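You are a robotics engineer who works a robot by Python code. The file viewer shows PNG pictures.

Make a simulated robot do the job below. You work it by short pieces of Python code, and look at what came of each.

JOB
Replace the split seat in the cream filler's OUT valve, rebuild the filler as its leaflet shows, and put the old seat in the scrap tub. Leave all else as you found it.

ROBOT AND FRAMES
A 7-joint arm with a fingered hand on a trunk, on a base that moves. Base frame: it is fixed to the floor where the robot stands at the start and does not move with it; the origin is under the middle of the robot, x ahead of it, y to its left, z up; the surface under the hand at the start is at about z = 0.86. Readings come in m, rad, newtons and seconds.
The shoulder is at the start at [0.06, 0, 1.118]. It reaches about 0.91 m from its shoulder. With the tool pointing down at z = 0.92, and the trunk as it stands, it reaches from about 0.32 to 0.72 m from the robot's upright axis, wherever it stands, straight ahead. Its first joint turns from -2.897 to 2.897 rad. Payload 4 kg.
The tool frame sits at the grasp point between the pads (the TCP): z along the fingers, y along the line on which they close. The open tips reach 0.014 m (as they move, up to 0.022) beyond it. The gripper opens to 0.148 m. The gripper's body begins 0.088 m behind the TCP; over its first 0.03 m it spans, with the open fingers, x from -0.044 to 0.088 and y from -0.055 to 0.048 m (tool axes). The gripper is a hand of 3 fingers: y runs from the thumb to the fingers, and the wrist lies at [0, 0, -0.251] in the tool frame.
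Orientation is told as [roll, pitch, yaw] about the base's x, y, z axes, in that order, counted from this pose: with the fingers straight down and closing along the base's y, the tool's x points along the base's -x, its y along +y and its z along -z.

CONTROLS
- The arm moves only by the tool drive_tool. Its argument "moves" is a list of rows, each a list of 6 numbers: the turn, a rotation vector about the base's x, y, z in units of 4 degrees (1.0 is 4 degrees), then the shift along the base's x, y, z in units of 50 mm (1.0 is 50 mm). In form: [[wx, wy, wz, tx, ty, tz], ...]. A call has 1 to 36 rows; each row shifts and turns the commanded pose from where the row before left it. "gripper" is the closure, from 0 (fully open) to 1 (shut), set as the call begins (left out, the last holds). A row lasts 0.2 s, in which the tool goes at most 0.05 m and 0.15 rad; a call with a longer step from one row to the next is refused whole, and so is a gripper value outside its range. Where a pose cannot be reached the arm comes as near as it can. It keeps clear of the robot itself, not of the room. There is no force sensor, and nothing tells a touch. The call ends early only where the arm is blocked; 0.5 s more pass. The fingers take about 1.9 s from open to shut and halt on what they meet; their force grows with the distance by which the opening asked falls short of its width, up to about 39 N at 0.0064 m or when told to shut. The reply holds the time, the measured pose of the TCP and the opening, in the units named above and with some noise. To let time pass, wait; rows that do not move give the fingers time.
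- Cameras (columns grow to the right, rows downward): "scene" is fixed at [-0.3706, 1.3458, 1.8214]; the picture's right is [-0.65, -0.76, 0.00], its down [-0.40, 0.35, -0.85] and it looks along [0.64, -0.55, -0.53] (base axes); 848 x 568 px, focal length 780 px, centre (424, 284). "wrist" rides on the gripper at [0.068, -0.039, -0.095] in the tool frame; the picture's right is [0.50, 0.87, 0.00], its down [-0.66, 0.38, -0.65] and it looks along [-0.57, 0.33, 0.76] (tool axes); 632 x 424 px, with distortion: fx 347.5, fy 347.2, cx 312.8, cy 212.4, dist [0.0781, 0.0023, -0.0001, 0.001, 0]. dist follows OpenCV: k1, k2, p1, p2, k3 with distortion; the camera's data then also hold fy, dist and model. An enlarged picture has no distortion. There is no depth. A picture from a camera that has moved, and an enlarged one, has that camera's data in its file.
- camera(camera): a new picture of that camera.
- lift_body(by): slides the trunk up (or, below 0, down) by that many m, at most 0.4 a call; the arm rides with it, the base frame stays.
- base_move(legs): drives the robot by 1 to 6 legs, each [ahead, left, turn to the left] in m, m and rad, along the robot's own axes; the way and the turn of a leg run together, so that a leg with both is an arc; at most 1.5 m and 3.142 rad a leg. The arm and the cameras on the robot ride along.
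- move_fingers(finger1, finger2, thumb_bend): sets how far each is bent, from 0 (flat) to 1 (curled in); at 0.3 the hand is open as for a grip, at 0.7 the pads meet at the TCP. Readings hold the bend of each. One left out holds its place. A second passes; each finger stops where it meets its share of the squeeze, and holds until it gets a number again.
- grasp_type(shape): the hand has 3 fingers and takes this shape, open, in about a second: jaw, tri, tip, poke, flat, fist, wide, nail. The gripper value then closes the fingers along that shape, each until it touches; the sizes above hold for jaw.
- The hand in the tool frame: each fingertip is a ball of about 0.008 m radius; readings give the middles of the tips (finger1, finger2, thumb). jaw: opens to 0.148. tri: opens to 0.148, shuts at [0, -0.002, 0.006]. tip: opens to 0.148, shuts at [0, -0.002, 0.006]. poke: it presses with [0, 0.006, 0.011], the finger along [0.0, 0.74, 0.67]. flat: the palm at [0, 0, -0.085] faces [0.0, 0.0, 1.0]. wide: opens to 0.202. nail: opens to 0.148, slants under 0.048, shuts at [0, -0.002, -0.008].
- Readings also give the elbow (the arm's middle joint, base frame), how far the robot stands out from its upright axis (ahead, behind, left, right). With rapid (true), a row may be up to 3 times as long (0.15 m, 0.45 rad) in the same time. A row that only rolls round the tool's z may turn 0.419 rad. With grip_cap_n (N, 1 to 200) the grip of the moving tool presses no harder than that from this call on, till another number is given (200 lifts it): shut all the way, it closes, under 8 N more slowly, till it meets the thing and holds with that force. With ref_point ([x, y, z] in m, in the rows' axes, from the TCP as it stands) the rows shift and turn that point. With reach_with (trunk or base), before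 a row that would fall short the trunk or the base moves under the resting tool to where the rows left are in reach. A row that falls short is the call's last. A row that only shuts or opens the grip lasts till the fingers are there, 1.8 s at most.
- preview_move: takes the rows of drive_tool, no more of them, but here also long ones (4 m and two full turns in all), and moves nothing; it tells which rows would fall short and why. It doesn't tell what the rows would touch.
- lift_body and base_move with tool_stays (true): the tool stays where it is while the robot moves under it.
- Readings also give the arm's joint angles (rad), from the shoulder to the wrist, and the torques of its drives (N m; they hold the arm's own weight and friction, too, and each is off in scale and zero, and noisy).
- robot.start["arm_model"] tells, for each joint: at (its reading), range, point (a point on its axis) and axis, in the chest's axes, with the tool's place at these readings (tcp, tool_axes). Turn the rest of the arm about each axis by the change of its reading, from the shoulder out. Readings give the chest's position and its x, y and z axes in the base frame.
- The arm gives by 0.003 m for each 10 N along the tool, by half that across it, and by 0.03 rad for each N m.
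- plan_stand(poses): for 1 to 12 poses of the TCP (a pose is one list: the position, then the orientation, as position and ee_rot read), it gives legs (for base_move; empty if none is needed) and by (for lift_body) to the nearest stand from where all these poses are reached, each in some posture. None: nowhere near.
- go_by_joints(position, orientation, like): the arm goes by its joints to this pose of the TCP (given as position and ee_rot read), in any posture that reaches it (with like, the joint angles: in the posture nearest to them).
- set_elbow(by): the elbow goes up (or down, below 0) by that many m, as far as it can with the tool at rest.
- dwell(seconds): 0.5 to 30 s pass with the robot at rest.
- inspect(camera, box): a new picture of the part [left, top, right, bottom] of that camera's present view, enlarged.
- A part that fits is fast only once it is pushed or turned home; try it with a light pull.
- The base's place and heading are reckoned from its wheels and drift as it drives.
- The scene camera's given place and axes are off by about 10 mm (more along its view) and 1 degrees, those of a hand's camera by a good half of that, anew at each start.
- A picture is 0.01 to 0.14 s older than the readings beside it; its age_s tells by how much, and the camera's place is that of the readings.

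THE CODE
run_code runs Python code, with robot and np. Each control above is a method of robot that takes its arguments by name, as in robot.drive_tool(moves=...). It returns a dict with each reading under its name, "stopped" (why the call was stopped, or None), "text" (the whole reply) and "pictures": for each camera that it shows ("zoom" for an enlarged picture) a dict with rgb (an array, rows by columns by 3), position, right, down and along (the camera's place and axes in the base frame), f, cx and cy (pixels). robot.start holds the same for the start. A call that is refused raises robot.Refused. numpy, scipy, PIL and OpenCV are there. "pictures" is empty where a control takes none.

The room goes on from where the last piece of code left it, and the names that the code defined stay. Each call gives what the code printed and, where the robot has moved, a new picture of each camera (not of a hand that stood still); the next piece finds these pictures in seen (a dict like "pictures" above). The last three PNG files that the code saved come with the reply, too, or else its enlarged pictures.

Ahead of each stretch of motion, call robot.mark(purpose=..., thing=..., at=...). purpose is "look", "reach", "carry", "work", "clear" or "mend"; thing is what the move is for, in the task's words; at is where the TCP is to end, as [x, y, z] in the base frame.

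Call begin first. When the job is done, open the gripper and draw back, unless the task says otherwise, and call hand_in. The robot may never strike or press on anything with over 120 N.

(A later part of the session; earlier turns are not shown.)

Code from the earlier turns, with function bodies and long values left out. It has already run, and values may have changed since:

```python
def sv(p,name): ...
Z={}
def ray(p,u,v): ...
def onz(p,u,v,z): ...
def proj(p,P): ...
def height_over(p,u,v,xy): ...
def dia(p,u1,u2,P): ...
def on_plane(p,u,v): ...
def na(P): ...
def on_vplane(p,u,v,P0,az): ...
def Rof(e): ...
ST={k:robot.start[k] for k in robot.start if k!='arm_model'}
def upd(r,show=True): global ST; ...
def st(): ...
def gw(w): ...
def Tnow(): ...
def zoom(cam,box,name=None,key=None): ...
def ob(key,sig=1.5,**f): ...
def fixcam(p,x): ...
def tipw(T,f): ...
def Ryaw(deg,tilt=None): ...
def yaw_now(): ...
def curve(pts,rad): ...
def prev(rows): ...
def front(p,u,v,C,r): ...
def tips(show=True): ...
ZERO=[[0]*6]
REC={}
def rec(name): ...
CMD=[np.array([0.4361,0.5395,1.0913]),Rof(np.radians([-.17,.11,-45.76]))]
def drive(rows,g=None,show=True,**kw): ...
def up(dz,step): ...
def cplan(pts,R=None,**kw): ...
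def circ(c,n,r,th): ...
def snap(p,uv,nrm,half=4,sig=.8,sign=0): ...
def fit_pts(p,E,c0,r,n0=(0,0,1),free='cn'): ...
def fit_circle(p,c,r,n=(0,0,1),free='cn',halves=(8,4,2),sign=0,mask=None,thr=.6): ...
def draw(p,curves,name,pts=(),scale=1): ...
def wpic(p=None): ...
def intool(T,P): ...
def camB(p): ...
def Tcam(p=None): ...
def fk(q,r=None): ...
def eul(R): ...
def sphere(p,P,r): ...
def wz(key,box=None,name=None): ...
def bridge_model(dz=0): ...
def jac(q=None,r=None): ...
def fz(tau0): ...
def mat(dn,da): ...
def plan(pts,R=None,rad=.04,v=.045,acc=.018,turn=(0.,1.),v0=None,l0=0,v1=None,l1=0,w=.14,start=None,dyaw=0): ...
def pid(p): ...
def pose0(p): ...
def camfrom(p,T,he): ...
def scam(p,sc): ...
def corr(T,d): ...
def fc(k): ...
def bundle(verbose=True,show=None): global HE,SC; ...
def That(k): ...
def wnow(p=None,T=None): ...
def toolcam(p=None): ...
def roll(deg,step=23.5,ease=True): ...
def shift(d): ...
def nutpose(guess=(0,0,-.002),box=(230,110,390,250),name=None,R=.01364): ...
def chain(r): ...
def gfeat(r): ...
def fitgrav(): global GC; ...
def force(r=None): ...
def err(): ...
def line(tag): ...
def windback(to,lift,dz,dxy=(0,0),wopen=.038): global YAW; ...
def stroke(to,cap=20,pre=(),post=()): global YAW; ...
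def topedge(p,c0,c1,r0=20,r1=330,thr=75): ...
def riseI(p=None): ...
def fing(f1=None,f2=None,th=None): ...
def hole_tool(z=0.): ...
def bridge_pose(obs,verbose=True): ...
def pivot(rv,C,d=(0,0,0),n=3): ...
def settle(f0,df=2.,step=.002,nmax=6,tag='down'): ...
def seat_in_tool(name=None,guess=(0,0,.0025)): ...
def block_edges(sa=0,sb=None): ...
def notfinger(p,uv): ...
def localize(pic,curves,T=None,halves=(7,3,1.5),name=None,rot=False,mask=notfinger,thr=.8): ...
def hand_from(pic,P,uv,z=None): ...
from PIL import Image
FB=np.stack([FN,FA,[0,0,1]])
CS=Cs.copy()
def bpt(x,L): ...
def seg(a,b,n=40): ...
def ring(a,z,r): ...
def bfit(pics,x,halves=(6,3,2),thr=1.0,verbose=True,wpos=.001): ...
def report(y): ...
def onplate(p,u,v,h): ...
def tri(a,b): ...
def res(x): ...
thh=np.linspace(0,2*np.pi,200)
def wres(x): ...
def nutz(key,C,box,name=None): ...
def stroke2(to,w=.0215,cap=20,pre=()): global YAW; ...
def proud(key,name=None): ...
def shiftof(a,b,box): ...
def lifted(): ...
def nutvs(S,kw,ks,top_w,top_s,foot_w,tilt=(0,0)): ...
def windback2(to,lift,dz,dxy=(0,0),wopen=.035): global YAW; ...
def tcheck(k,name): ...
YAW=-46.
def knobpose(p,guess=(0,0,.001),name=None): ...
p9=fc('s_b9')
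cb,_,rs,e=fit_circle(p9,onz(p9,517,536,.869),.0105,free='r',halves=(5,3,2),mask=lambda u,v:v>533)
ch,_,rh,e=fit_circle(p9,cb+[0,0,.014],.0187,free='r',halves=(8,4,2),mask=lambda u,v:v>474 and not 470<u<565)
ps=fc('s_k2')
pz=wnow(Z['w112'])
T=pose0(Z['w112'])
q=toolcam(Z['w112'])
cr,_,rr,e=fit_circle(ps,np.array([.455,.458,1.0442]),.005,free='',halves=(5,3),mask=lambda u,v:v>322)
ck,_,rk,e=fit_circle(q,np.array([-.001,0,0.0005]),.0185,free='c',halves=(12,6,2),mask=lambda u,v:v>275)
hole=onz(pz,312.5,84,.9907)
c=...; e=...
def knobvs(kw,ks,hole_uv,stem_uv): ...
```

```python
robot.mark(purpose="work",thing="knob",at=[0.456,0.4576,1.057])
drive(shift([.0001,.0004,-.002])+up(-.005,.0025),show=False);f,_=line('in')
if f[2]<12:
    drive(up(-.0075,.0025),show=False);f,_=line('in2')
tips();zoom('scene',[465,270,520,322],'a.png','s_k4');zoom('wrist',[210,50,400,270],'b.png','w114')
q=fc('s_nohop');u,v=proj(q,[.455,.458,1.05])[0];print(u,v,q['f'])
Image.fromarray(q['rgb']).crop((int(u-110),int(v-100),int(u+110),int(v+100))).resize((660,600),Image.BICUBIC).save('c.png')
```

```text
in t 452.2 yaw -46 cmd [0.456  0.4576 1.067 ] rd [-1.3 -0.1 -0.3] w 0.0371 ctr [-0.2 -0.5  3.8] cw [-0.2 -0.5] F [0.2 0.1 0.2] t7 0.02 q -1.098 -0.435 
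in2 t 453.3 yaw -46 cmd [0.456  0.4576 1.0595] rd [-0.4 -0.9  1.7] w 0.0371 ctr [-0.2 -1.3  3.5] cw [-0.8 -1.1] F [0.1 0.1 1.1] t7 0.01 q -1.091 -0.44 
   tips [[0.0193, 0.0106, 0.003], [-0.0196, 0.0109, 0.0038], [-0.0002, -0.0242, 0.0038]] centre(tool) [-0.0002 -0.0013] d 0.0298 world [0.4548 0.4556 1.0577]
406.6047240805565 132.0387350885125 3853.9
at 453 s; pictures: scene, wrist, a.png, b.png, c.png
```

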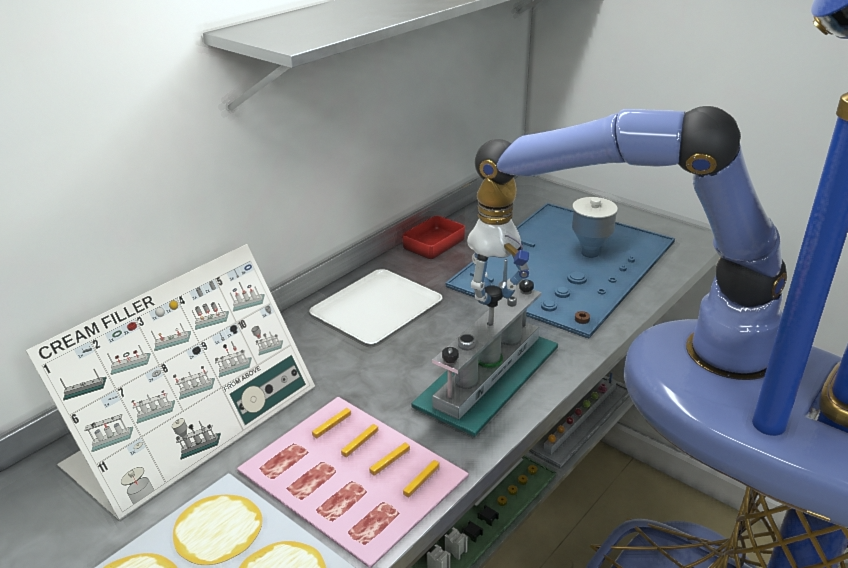

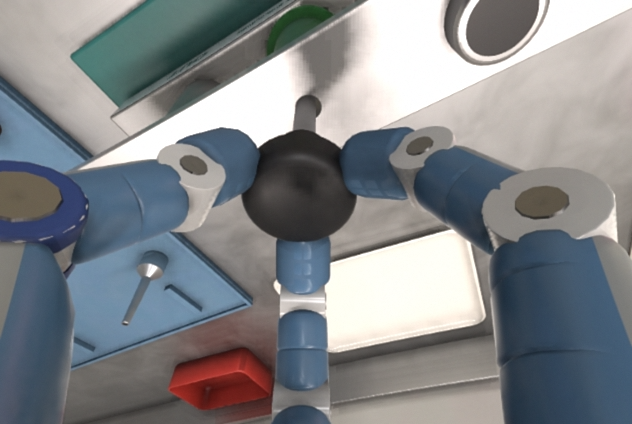

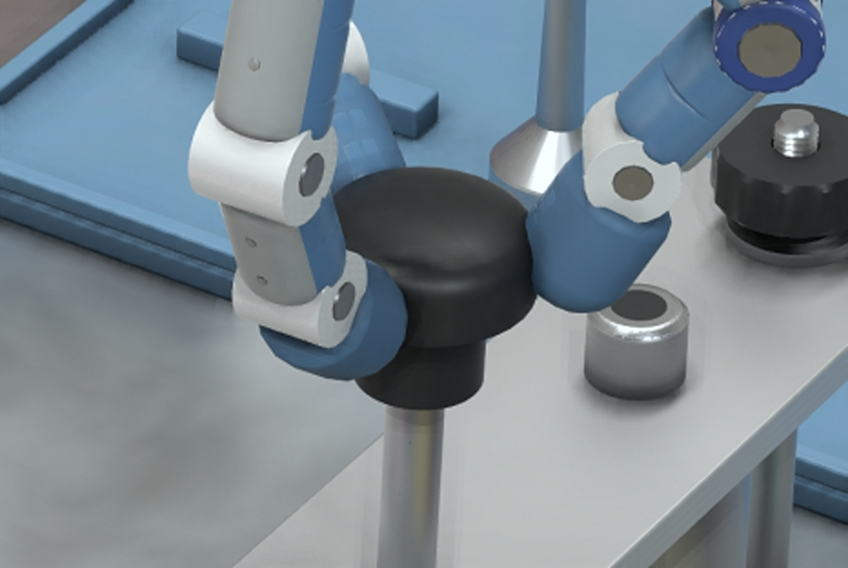

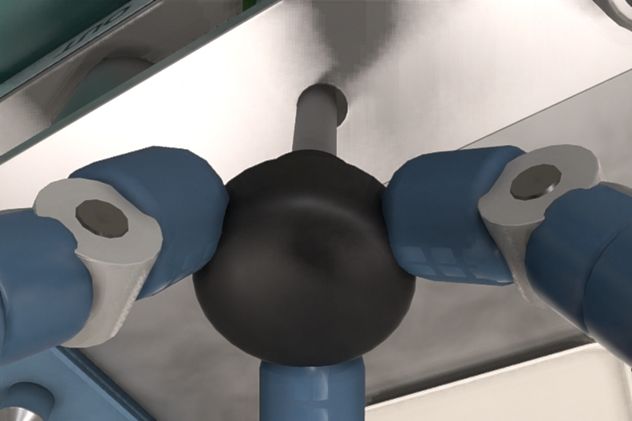

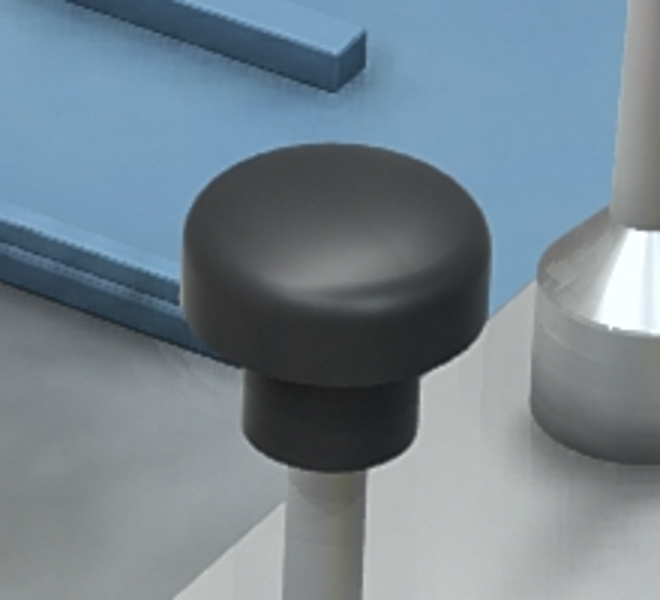

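```python
def conv(k1,uv,k2):
    a,b=fc(k1),fc(k2);o,d=ray(a,*uv);return proj(b,o+d*1.4)[0]
print('seated stem bottom / head top at',conv('s_nohop',(296+331/3,32+473/3),'s_k4'),conv('s_nohop',(296+336/3,32+143/3),'s_k4'))
for i in range(3):
    drive(shift([0,.0003 if i==0 else 0,-.002]),show=False);f,_=line('press')
    if f[2]>11: break
tips();zoom('scene',[465,270,520,322],'a.png','s_k5');zoom('wrist',[210,50,400,270],'b.png','w115')
```

```text
seated stem bottom / head top at [412.4025 419.6962] [416.1033 176.4537]
press t 453.8 yaw -46 cmd [0.456  0.4579 1.0575] rd [-2.2 -0.2  2.1] w 0.0371 ctr [-0.2 -0.2  3.7] cw [ 0.  -0.3] F [-0.2  0.3  4.4] t7 0.0 q -1.089 -0.44 
press t 454.4 yaw -46 cmd [0.456  0.4579 1.0555] rd [-1.7 -0.7  3. ] w 0.0373 ctr [-0.2 -0.2  3.7] cw [ 0.  -0.3] F [0.2 0.6 9.1] t7 0.0 q -1.086 -0.44 
press t 454.7 yaw -46 cmd [0.456  0.4579 1.0535] rd [-1.8 -0.6  4.8] w 0.0378 ctr [-0.2 -0.2  3.7] cw [ 0.  -0.3] F [ 0.1  0.6 11.3] t7 0.02 q -1.086 -0.44 
   tips [[0.0193, 0.0106, 0.003], [-0.0196, 0.0109, 0.0038], [0.0004, -0.0225, 0.0043]] centre(tool) [-0.0002 -0.0002] d 0.0286 world [0.4542 0.457  1.0546]
at 455 s; pictures: scene, wrist, a.png, b.png
```

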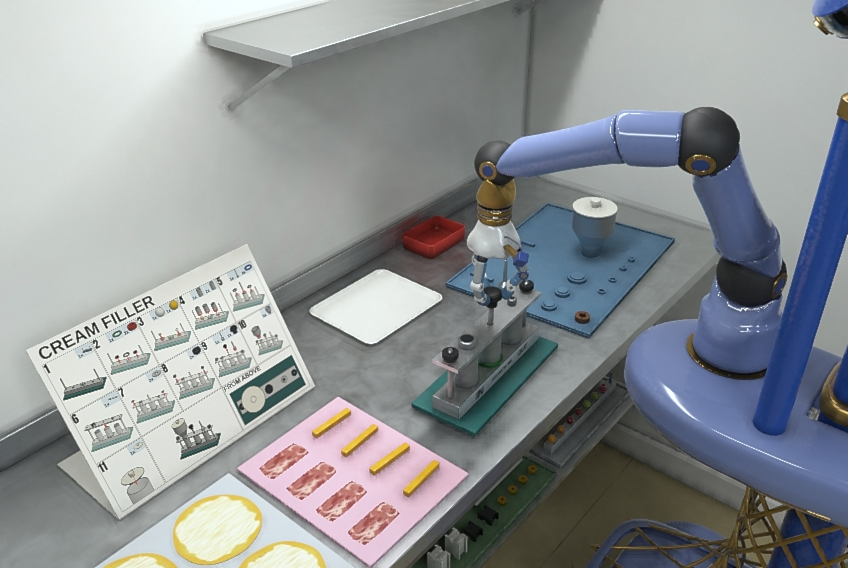

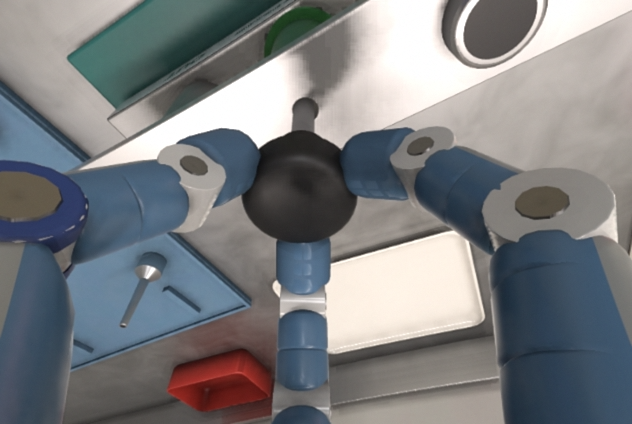

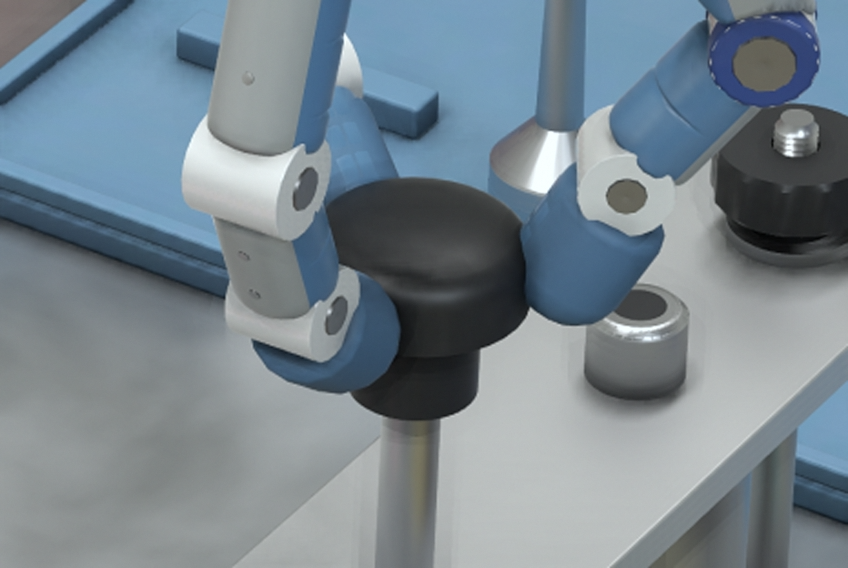

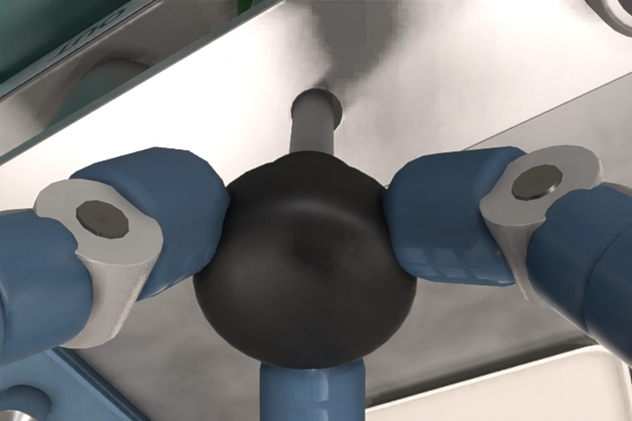

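```python
robot.mark(purpose="work",thing="knob",at=[0.456,0.4579,1.074])
drive(up(.0205,.0052),show=False);line('pull');zoom('scene',[465,270,520,322],'a.png','s_k6');zoom('wrist',[210,50,400,270],'b.png','w116')
```

```text
pull t 455.8 yaw -46 cmd [0.456  0.4579 1.074 ] rd [-0.5  0.4  0.8] w 0.0378 ctr [-0.2 -0.9  3.7] cw [-0.5 -0.8] F [ 0.2 -0.1 -0.3] t7 0.01 q -1.094 -0.421
at 456 s; pictures: scene, wrist, a.png, b.png
```

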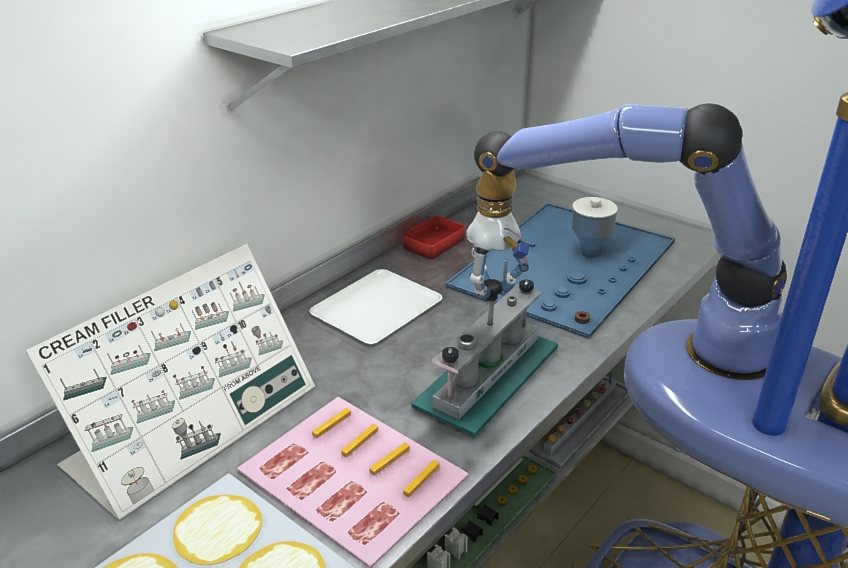

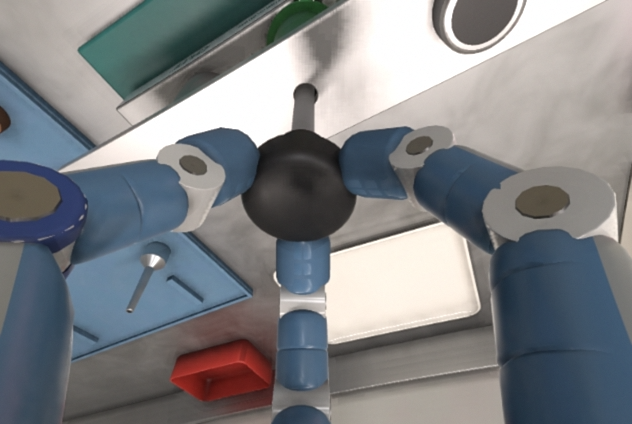

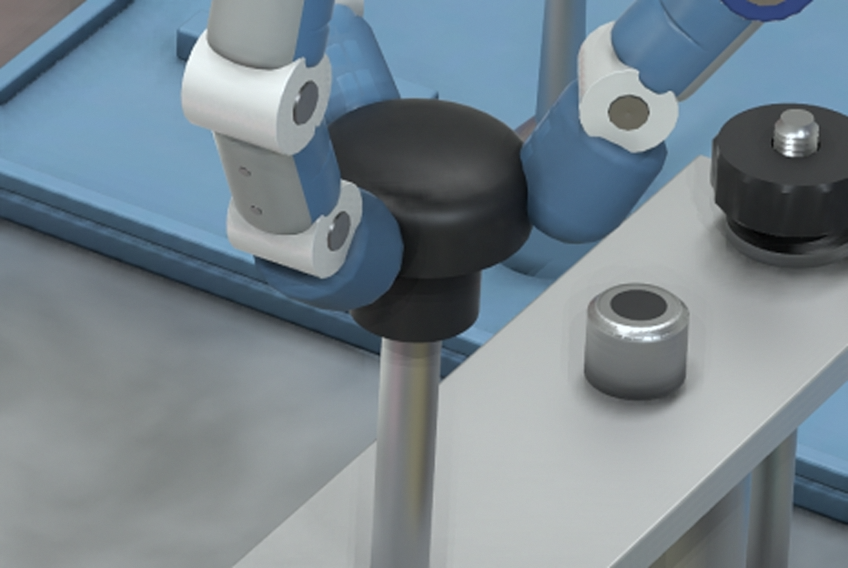

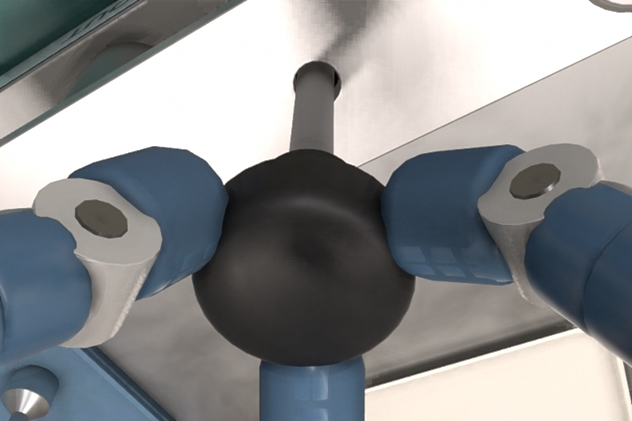

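```python
drive(up(.007,.0035),show=False);line('pull');zoom('scene',[465,270,520,322],None,'s_k7')
Image.fromarray(np.hstack([Z['s_k2']['rgb'][200:450,300:540],Z['s_k7']['rgb'][200:450,300:540]])).resize((1440,750),Image.BICUBIC).save('a.png')
```

```text
pull t 456.5 yaw -46 cmd [0.456  0.4579 1.081 ] rd [-0.7  1.3 -0.4] w 0.0378 ctr [-0.2 -0.9  3.7] cw [-0.5 -0.8] F [ 0.3  0.1 -1. ] t7 0.01 q -1.098 -0.414
at 457 s; pictures: scene, wrist, a.png
```

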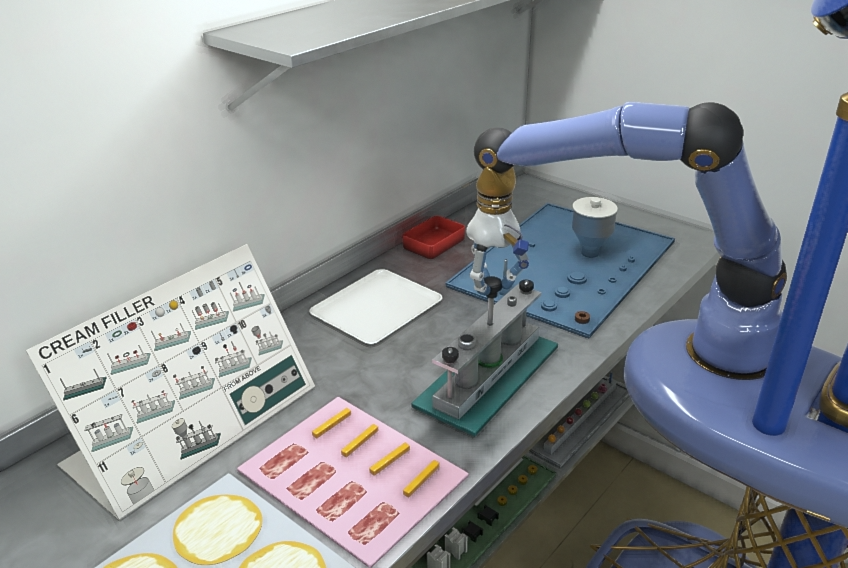

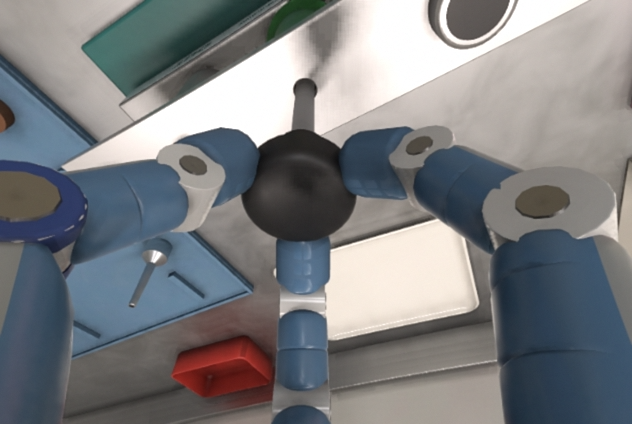

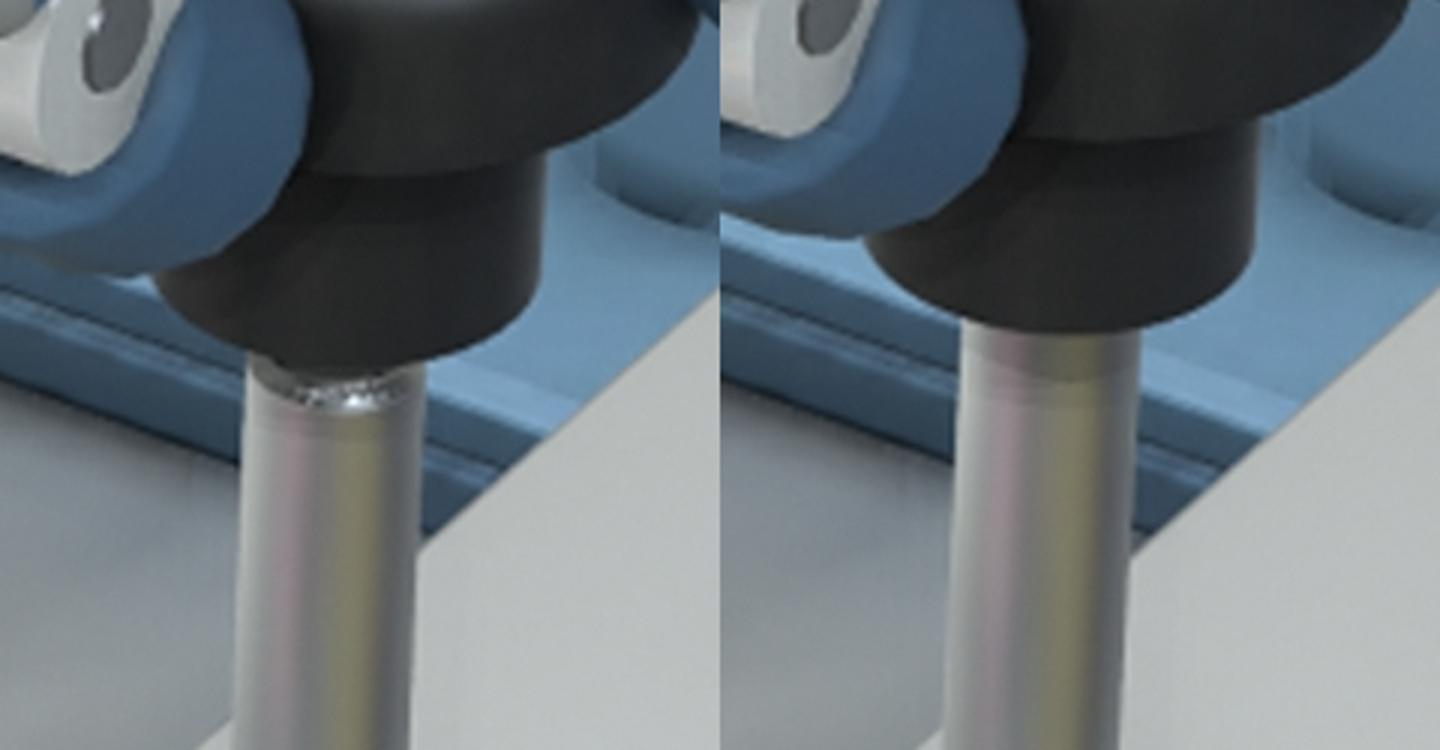

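```python
robot.mark(purpose="work",thing="knob",at=[0.456,0.4579,1.056])
drive([[0,0,0,0,0,-.12],[0,0,0,0,0,-.16],[0,0,0,0,0,-.12],[0,0,0,0,0,-.06],[0,0,0,0,0,-.04]],show=False);line('down')
robot.mark(purpose="clear",thing="knob",at=[0.456,0.4579,1.10])
drive(shift([0,0,.002])+ZERO,g=gw(.050),show=False);line('open')
tg=np.array([0.6380,0.2190,0.888]);c=CMD[0]
robot.mark(purpose="reach",thing="nozzle",at=tg.tolist())
rows=cplan([[c[0],c[1],1.112],[0.56,0.32,1.085],[tg[0],tg[1],1.02],tg],dyaw=-19-YAW,turn=(.15,.7),rad=.03,v0=.015,l0=.015,v1=.015,l1=.025)
P=CMD[0]+np.cumsum(rows[:,3:]*.05,0);print(P.round(3))
drive(rows,show=False);YAW=-19.;line('at nozzle');tips();wz('w117',None,'a.png');zoom('scene',[478,250,535,305],'b.png','s_z1');zoom('scene',[465,270,520,322],'c.png','s_k8')
```

```text
down t 457.6 yaw -46 cmd [0.456  0.4579 1.056 ] rd [-2.8 -0.2  4.1] w 0.0377 ctr [-0.3 -1.   3.8] cw [-0.5 -0.9] F [0.6 0.5 6.4] t7 -0.03 q -1.096 -0.443 
open t 458.5 yaw -46 cmd [0.456  0.4579 1.058 ] rd [-1.4  0.3  1.4] w 0.0429 ctr [-0.  -1.1  4.5] cw [-0.7 -0.8] F [-0.2 -0.2  2. ] t7 -0.01 q -1.094 -0.443 
[[0.456 0.458 1.072]
 [0.457 0.457 1.094]
 [0.477 0.431 1.107]
 [0.503 0.396 1.1  ]
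 [0.529 0.361 1.093]
 [0.556 0.326 1.085]
 [0.58  0.294 1.068]
 [0.604 0.262 1.048]
 [0.628 0.232 1.027]
 [0.638 0.219 0.987]
 [0.638 0.219 0.945]
 [0.638 0.219 0.917]
 [0.638 0.219 0.902]
 [0.638 0.219 0.888]]
at nozzle t 461.7 yaw -19 cmd [0.638 0.219 0.888] rd [-1.6  2.1  2. ] w 0.0509 ctr [-0.1 -0.6  5.7] cw [-0.1 -0.6] F [-0.1 -0.3 -0.4] t7 -0.04 q -0.735 -1.602 
   tips [[0.0283, 0.0156, 0.0056], [-0.028, 0.0165, 0.0062], [0.0001, -0.0333, 0.0052]] centre(tool) [-0.0001 -0.0006] d 0.0494 world [0.6363 0.2205 0.8843]
at 462 s; pictures: scene, wrist, a.png, b.png, c.png
```

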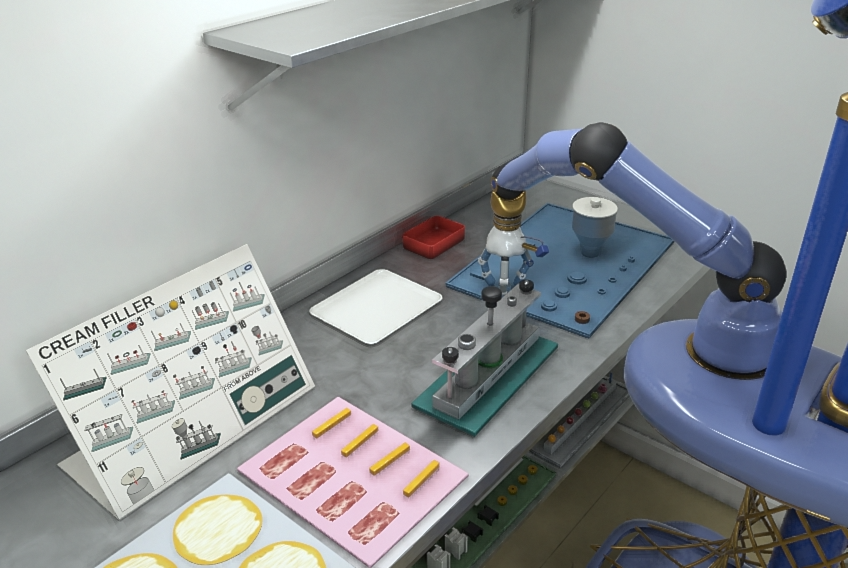

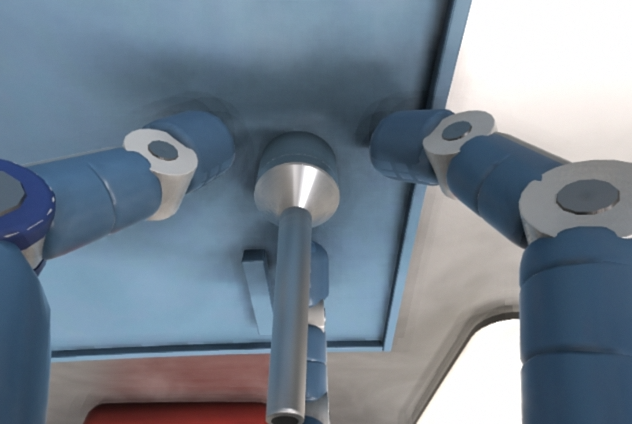

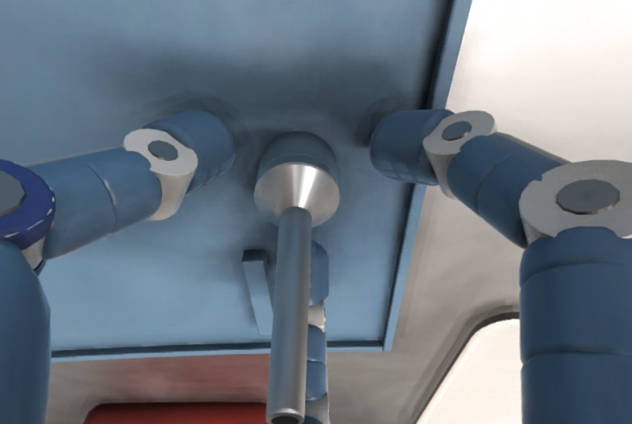

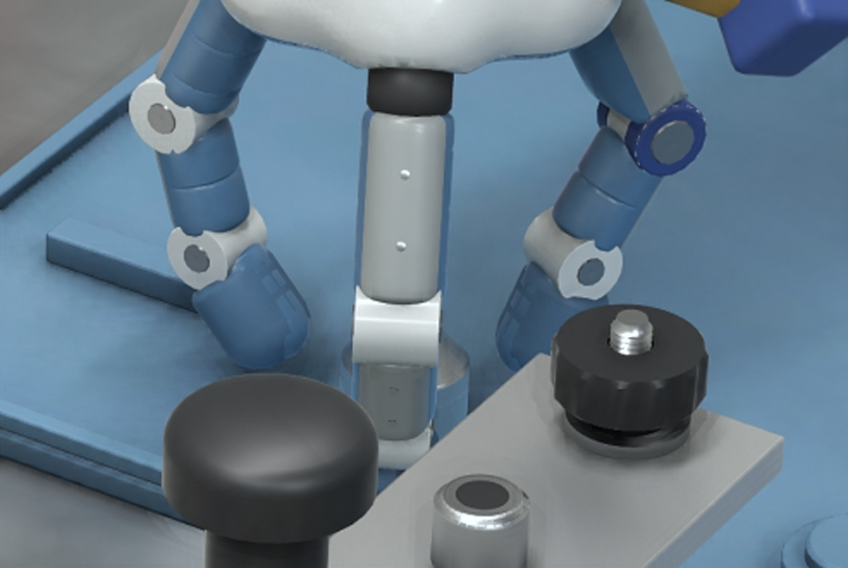

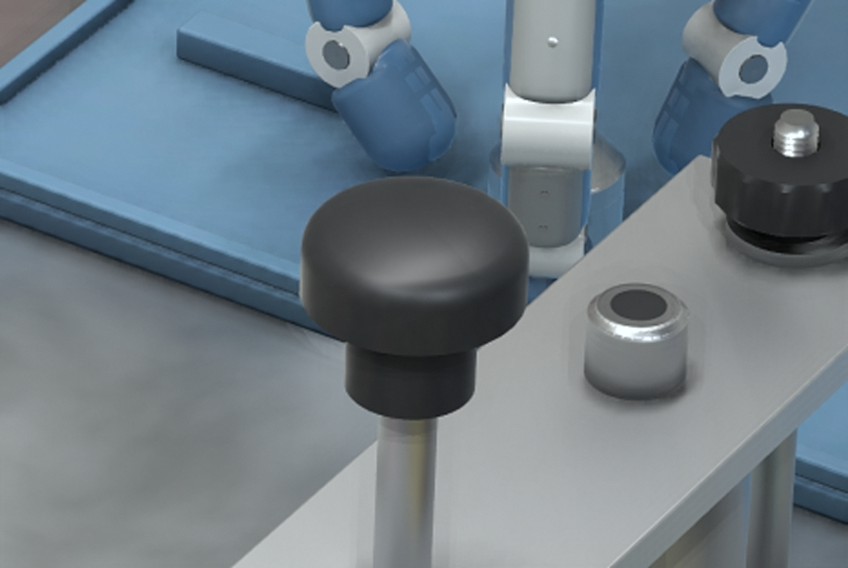

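```python
p=zoom('wrist',[220,110,380,250],'a.png','w118');q=toolcam(p)
def nozpose(p,guess=(0,-.001,.002),name=None):
    q=toolcam(p);uv=proj(q,np.array(guess))[0]
    c,n,r,e=fit_circle(q,np.array(guess,float),.0139,free='c',halves=(12,6,2),mask=lambda u,v:not(abs(u-uv[0])<62 and v>uv[1]))
    if name: draw(q,[circ(c,[0,0,1],.0139,thh),circ(c+[0,0,.017],[0,0,1],.0139,thh)],name,pts=[[0,0,0]],scale=2)
    return c,e
c,e=nozpose(p,name='a.png');print(c,e,tipw(pose0(p),c))
p8=fc('s_b8');cb,_,rb,e=fit_circle(p8,onz(p8,467,443,.869),.014,free='r',halves=(5,3,2),mask=lambda u,v:v>445);print('base',cb,rb,e)
print('shoulder z',height_over(p8,467,407,cb[:2]+rb*np.array([-.68,.73])),'tip',height_over(p8,481.5,139,cb[:2]))
ims=[REC[k]['wrist']['rgb'][70:424,190:420] for k in ['noz_on','noz_hover','noz_park']]+[Z['w117']['rgb'][70:424,190:420]]
Image.fromarray(np.hstack(ims)).resize((1840,708),Image.BICUBIC).save('b.png')
```

```text
[-0.0001 -0.0016  0.0007] 1.9389879201286292e-05 [0.6368 0.2201 0.8893]
base [0.6384 0.2179 0.869 ] 0.013960807123907713 2.817824115028053e-05
shoulder z [0.6292 0.2283 0.8889] tip [0.6383 0.2178 0.9538]
at 462 s; pictures: a.png, b.png
```

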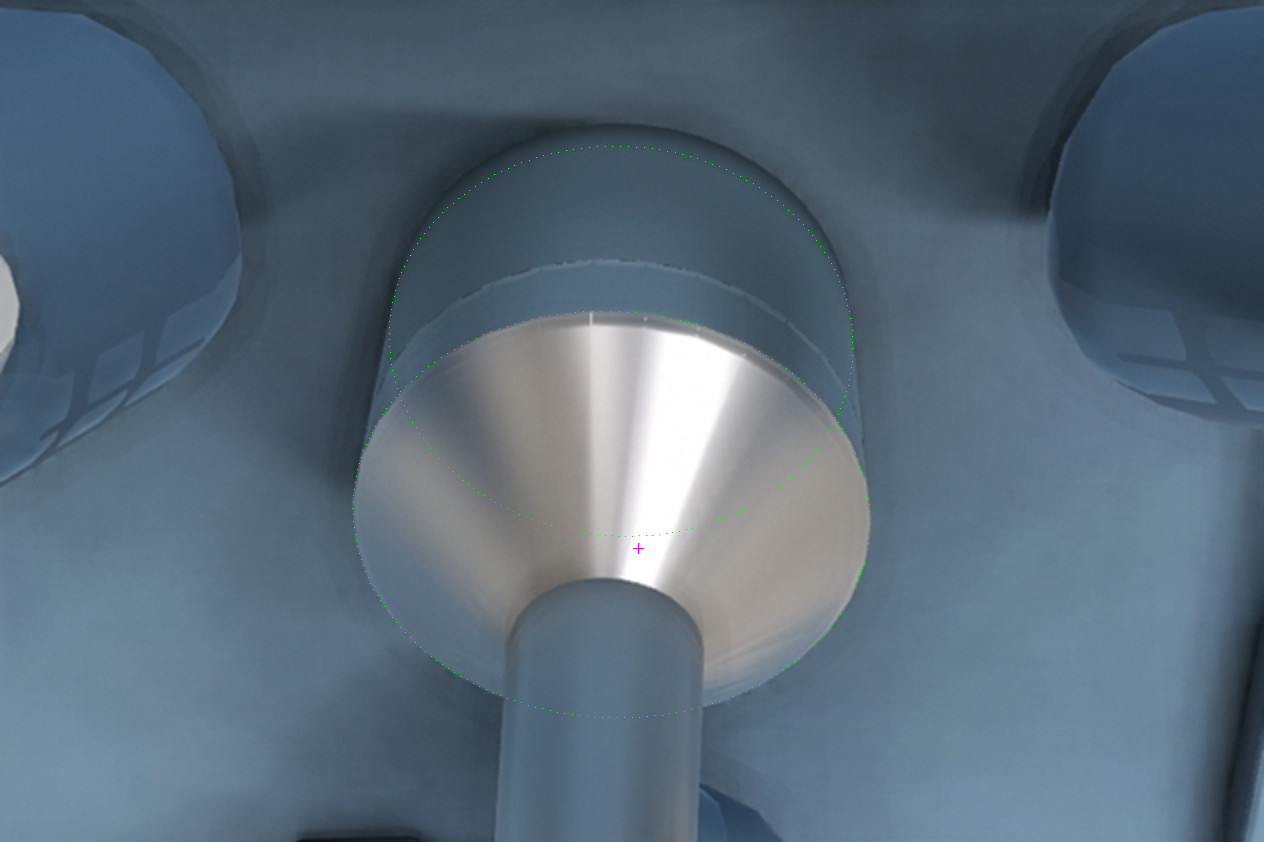

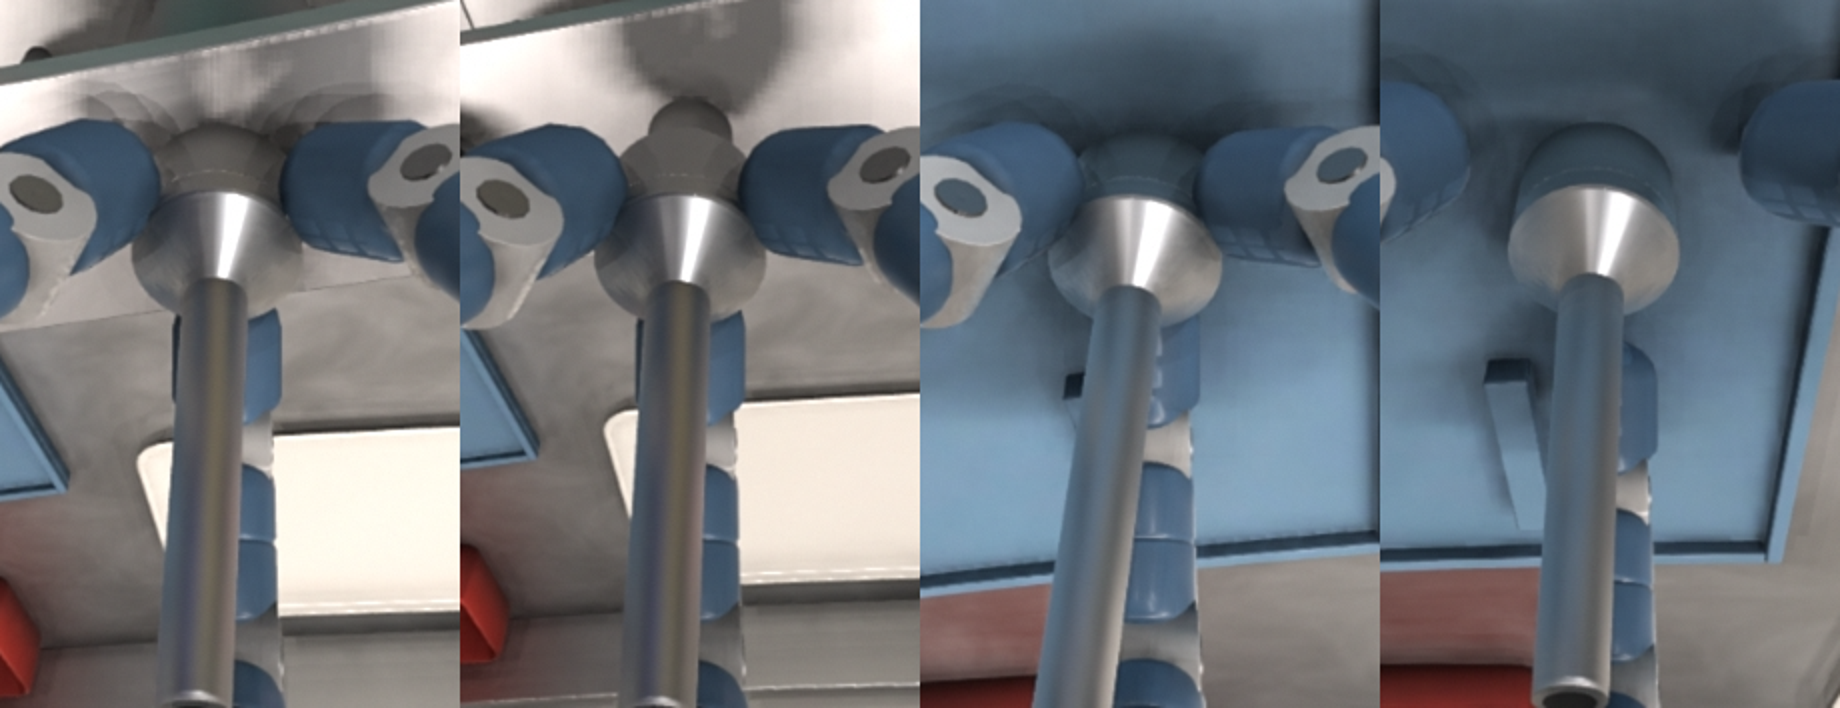

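```python
drive(shift([0,-.0007,-.0012])+ZERO*3,g=gw(.0222),grip_cap_n=20,show=False);line('grip');tips()
p=zoom('wrist',[220,110,380,250],None,'w119');print(nozpose(p));wz('w119f',None,'a.png')
tg=np.array([0.4735,0.3800,1.029]);c=CMD[0]
rows=cplan([[c[0],c[1],0.98],[0.55,0.32,1.055],[tg[0]+.012,tg[1]-.006,1.056],tg],rad=.03,v0=.015,l0=.015,v1=.012,l1=.015)
P=CMD[0]+np.cumsum(rows[:,3:]*.05,0);print(P.round(3))
if ST['gripper_width']<.0295:
    robot.mark(purpose="carry",thing="nozzle",at=tg.tolist())
    drive(rows,show=False);line('hover');tips()
    wz('w120f',None,'a.png');zoom('wrist',[210,70,400,250],'b.png','w120');zoom('scene',[484,255,544,315],'c.png','s_z2')
```

```text
grip t 463.0 yaw -19 cmd [0.638  0.2183 0.8868] rd [-0.9  2.8  0.6] w 0.0295 ctr [-0.1 -0.8  4. ] cw [-0.2 -0.7] F [-0.1 -0.1 -0.3] t7 0.03 q -0.731 -1.607 
   tips [[0.0163, 0.0086, 0.004], [-0.0157, 0.0098, 0.0039], [0.0005, -0.0196, 0.0042]] centre(tool) [-0.0001 -0.0008] d 0.0217 world [0.6369 0.2204 0.8834]
(array([ 0.0032, -0.0013, -0.0022]), np.float64(0.0001039441231967357))
[[0.638 0.218 0.9  ]
 [0.638 0.218 0.922]
 [0.638 0.219 0.959]
 [0.622 0.237 0.994]
 [0.597 0.266 1.015]
 [0.572 0.295 1.036]
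 [0.545 0.324 1.053]
 [0.512 0.352 1.056]
 [0.488 0.371 1.049]
 [0.479 0.377 1.039]
 [0.474 0.38  1.029]]
at 463 s; pictures: scene, wrist, a.png
```

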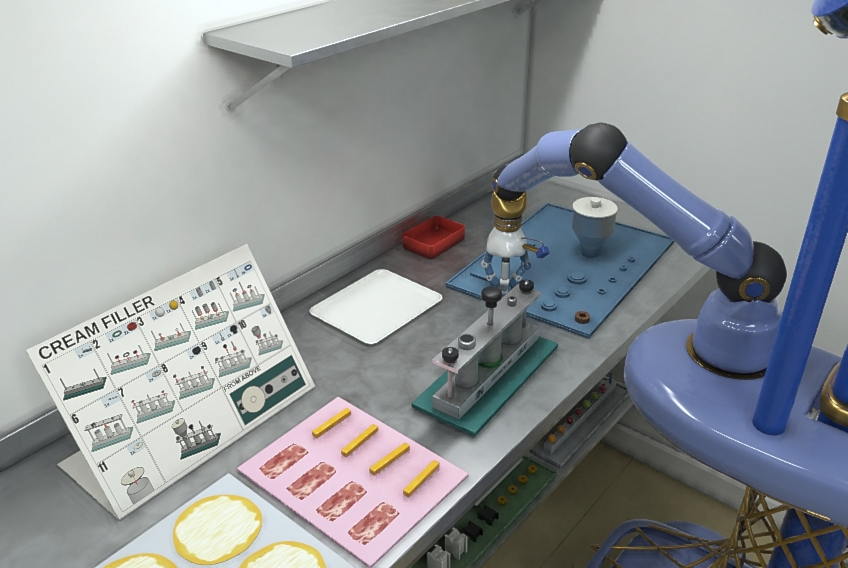

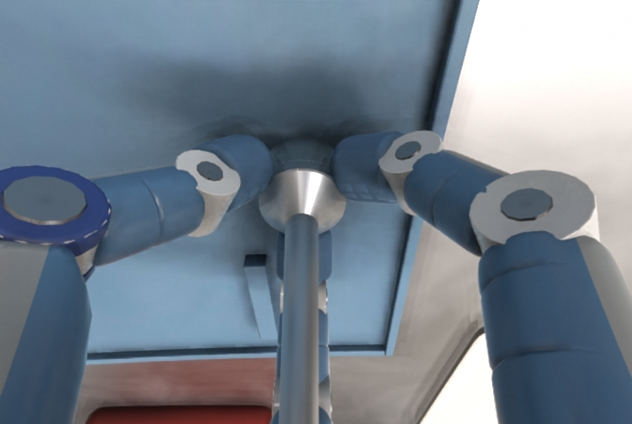

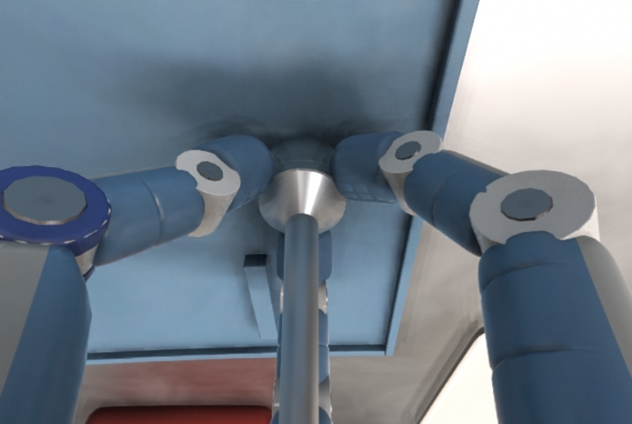

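```python
robot.mark(purpose="carry",thing="nozzle",at=tg.tolist())
drive(rows,show=False);line('hover');tips()
wz('w120f',None,'a.png');zoom('wrist',[210,70,400,250],'b.png','w120');zoom('scene',[484,255,544,315],'c.png','s_z2')
```

```text
hover t 465.7 yaw -19 cmd [0.4735 0.38   1.029 ] rd [-0.4 -0.3  2.1] w 0.0286 ctr [-0.   0.3  3.9] cw [0.1 0.3] F [ 0.4 -0.2 -1.1] t7 -0.03 q -0.99 -1.018 
   tips [[0.0163, 0.0086, 0.004], [-0.0157, 0.0098, 0.0039], [-0.0004, -0.018, 0.0038]] centre(tool) [-0.      0.0003] d 0.0206 world [0.4732 0.38   1.0272]
at 466 s; pictures: scene, wrist, a.png, b.png, c.png
```

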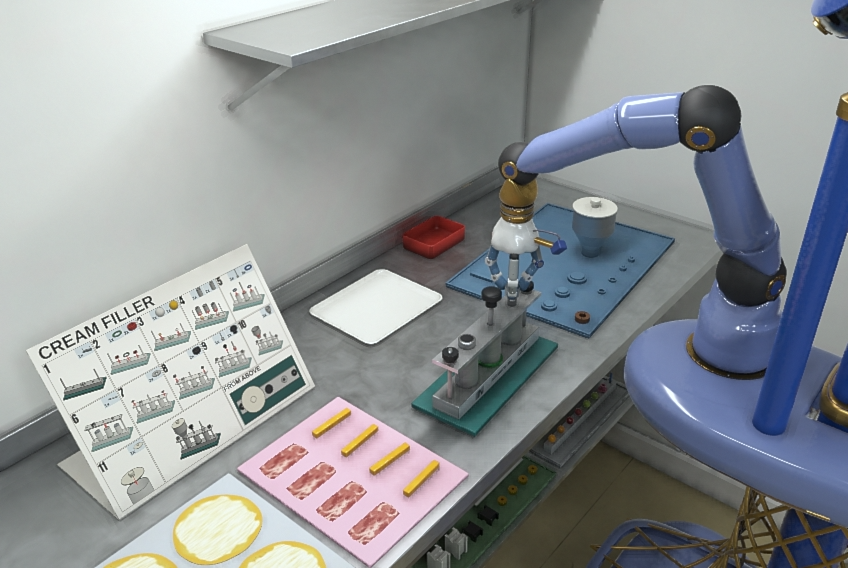

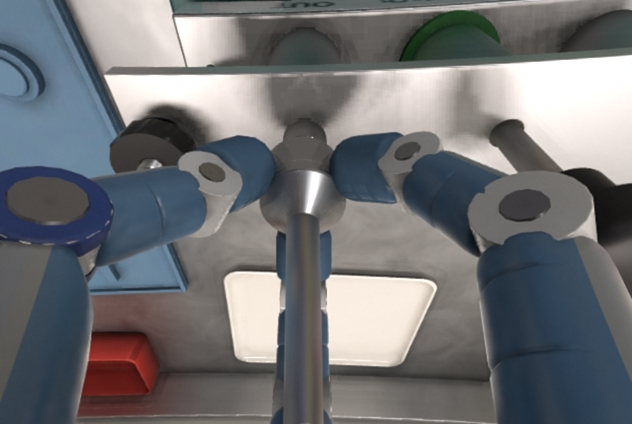

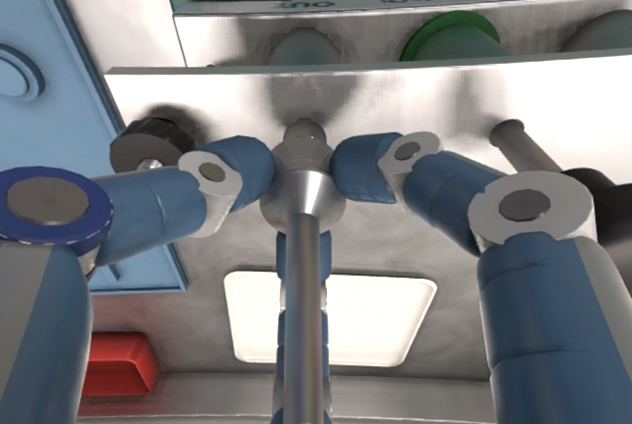

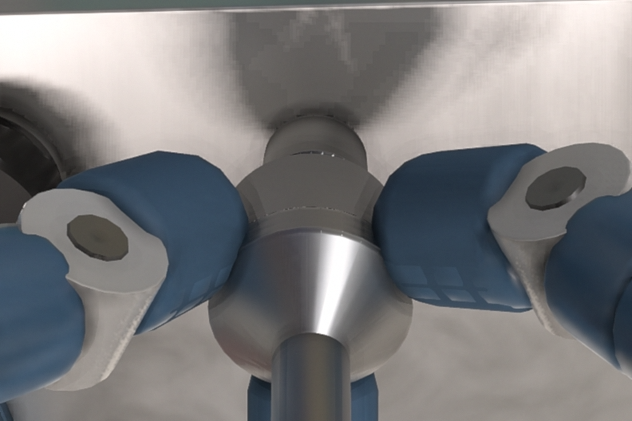

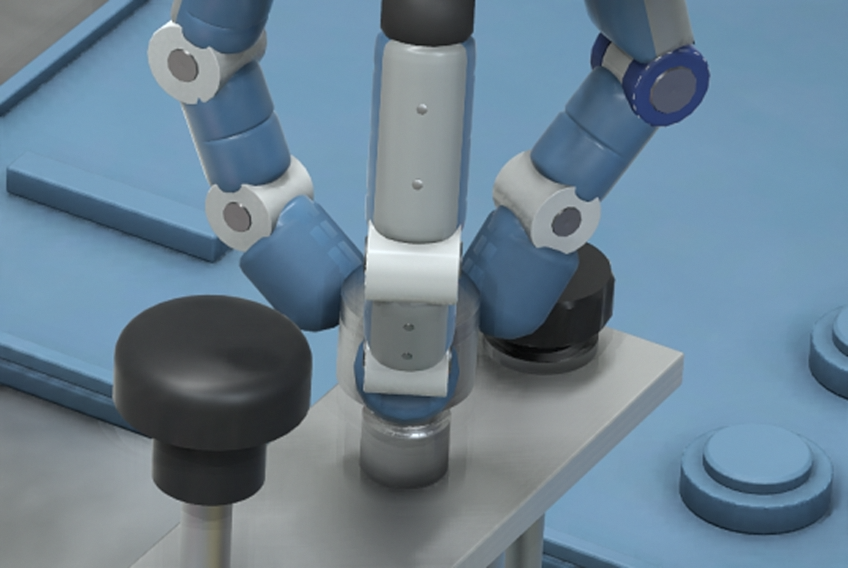

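```python
def nozvs(kw,kf,ks,name=None):
    q=toolcam(Z[kw]);T=pose0(Z[kw]);qf=toolcam(Z[kf])
    cs_,_,r,e=fit_circle(q,np.array([0,0,-.001]),.0139,free='c',halves=(10,5,2),mask=lambda u,v:(v>300 and not 245<u<380) or (v<250 and 250<u<370));print('shoulder',cs_,e)
    cb_,_,r,e=fit_circle(q,cs_+[0,0,.020],.0139,free='',halves=(6,3,2),mask=lambda u,v:v<190 and 240<u<383 and not 285<u<340);print('bottom',cb_,e)
    pz=wnow(Z[kw]);cg,_,rg,e=fit_circle(pz,np.array([.473,.3806,.9907]),.009,free='',halves=(8,4,2),mask=lambda u,v:v<155 and not 290<u<335);print('spigot foot',FB@(cg-CS)*1e3,e)
    W=tipw(T,cb_);print('nozzle bottom - spigot (n,a,z over plate)',FB@(W-cg)*1e3,'shoulder',FB@(tipw(T,cs_)-cg)*1e3)
    if name: draw(q,[circ(cs_,[0,0,1],.0139,thh),circ(cb_,[0,0,1],.0139,thh),np.array([intool(T,P) for P in circ(cg,[0,0,1],.009,thh)])],name,scale=2)
    return cs_,cb_
cs_,cb_=nozvs('w120','w120f','s_z2','a.png')
qf=toolcam(Z['w120f']);print('spout: expected if upright',proj(qf,cs_+[0,0,-.05]),proj(qf,cs_+[0,0,-.06]))
g=Z['w120f']['rgb'].astype(float).mean(2)
for v in (345,400,420): print(v,np.round(g[v,275:335:2]).astype(int))
```

```text
shoulder [-0.0004  0.0006 -0.0014] 6.478382939605931e-05
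bottom [-0.0003  0.0004  0.0186] 3.355312660446169e-05
spigot foot [  1.1391 -79.2534   0.    ] 4.3538797976966706e-05
nozzle bottom - spigot (n,a,z over plate) [ 0.4265 -0.3    21.5231] shoulder [ 0.5284 -0.1312 41.5226]
spout: expected if upright [[296.9279 354.9865]] [[295.0559 407.2159]]
345 [252 241  85  71  65 110  99  96  92  89  88  86  86  89  94 101 103 101  98  97  99 108 118 116  89 108 196 252 251 252]
400 [101  97  95  88  89  90  92  92  90  85  81  78  79  86  94 101 104 100  93  87  84  90 102 115 114 112 116 121 121 146]
420 [ 59  57  55  51  83  92  94  94  93  89  82  78  78  84  92  96 102 102  94  86  84  93 106 120 108  84  87  91 118 123]
at 466 s; pictures: a.png
```

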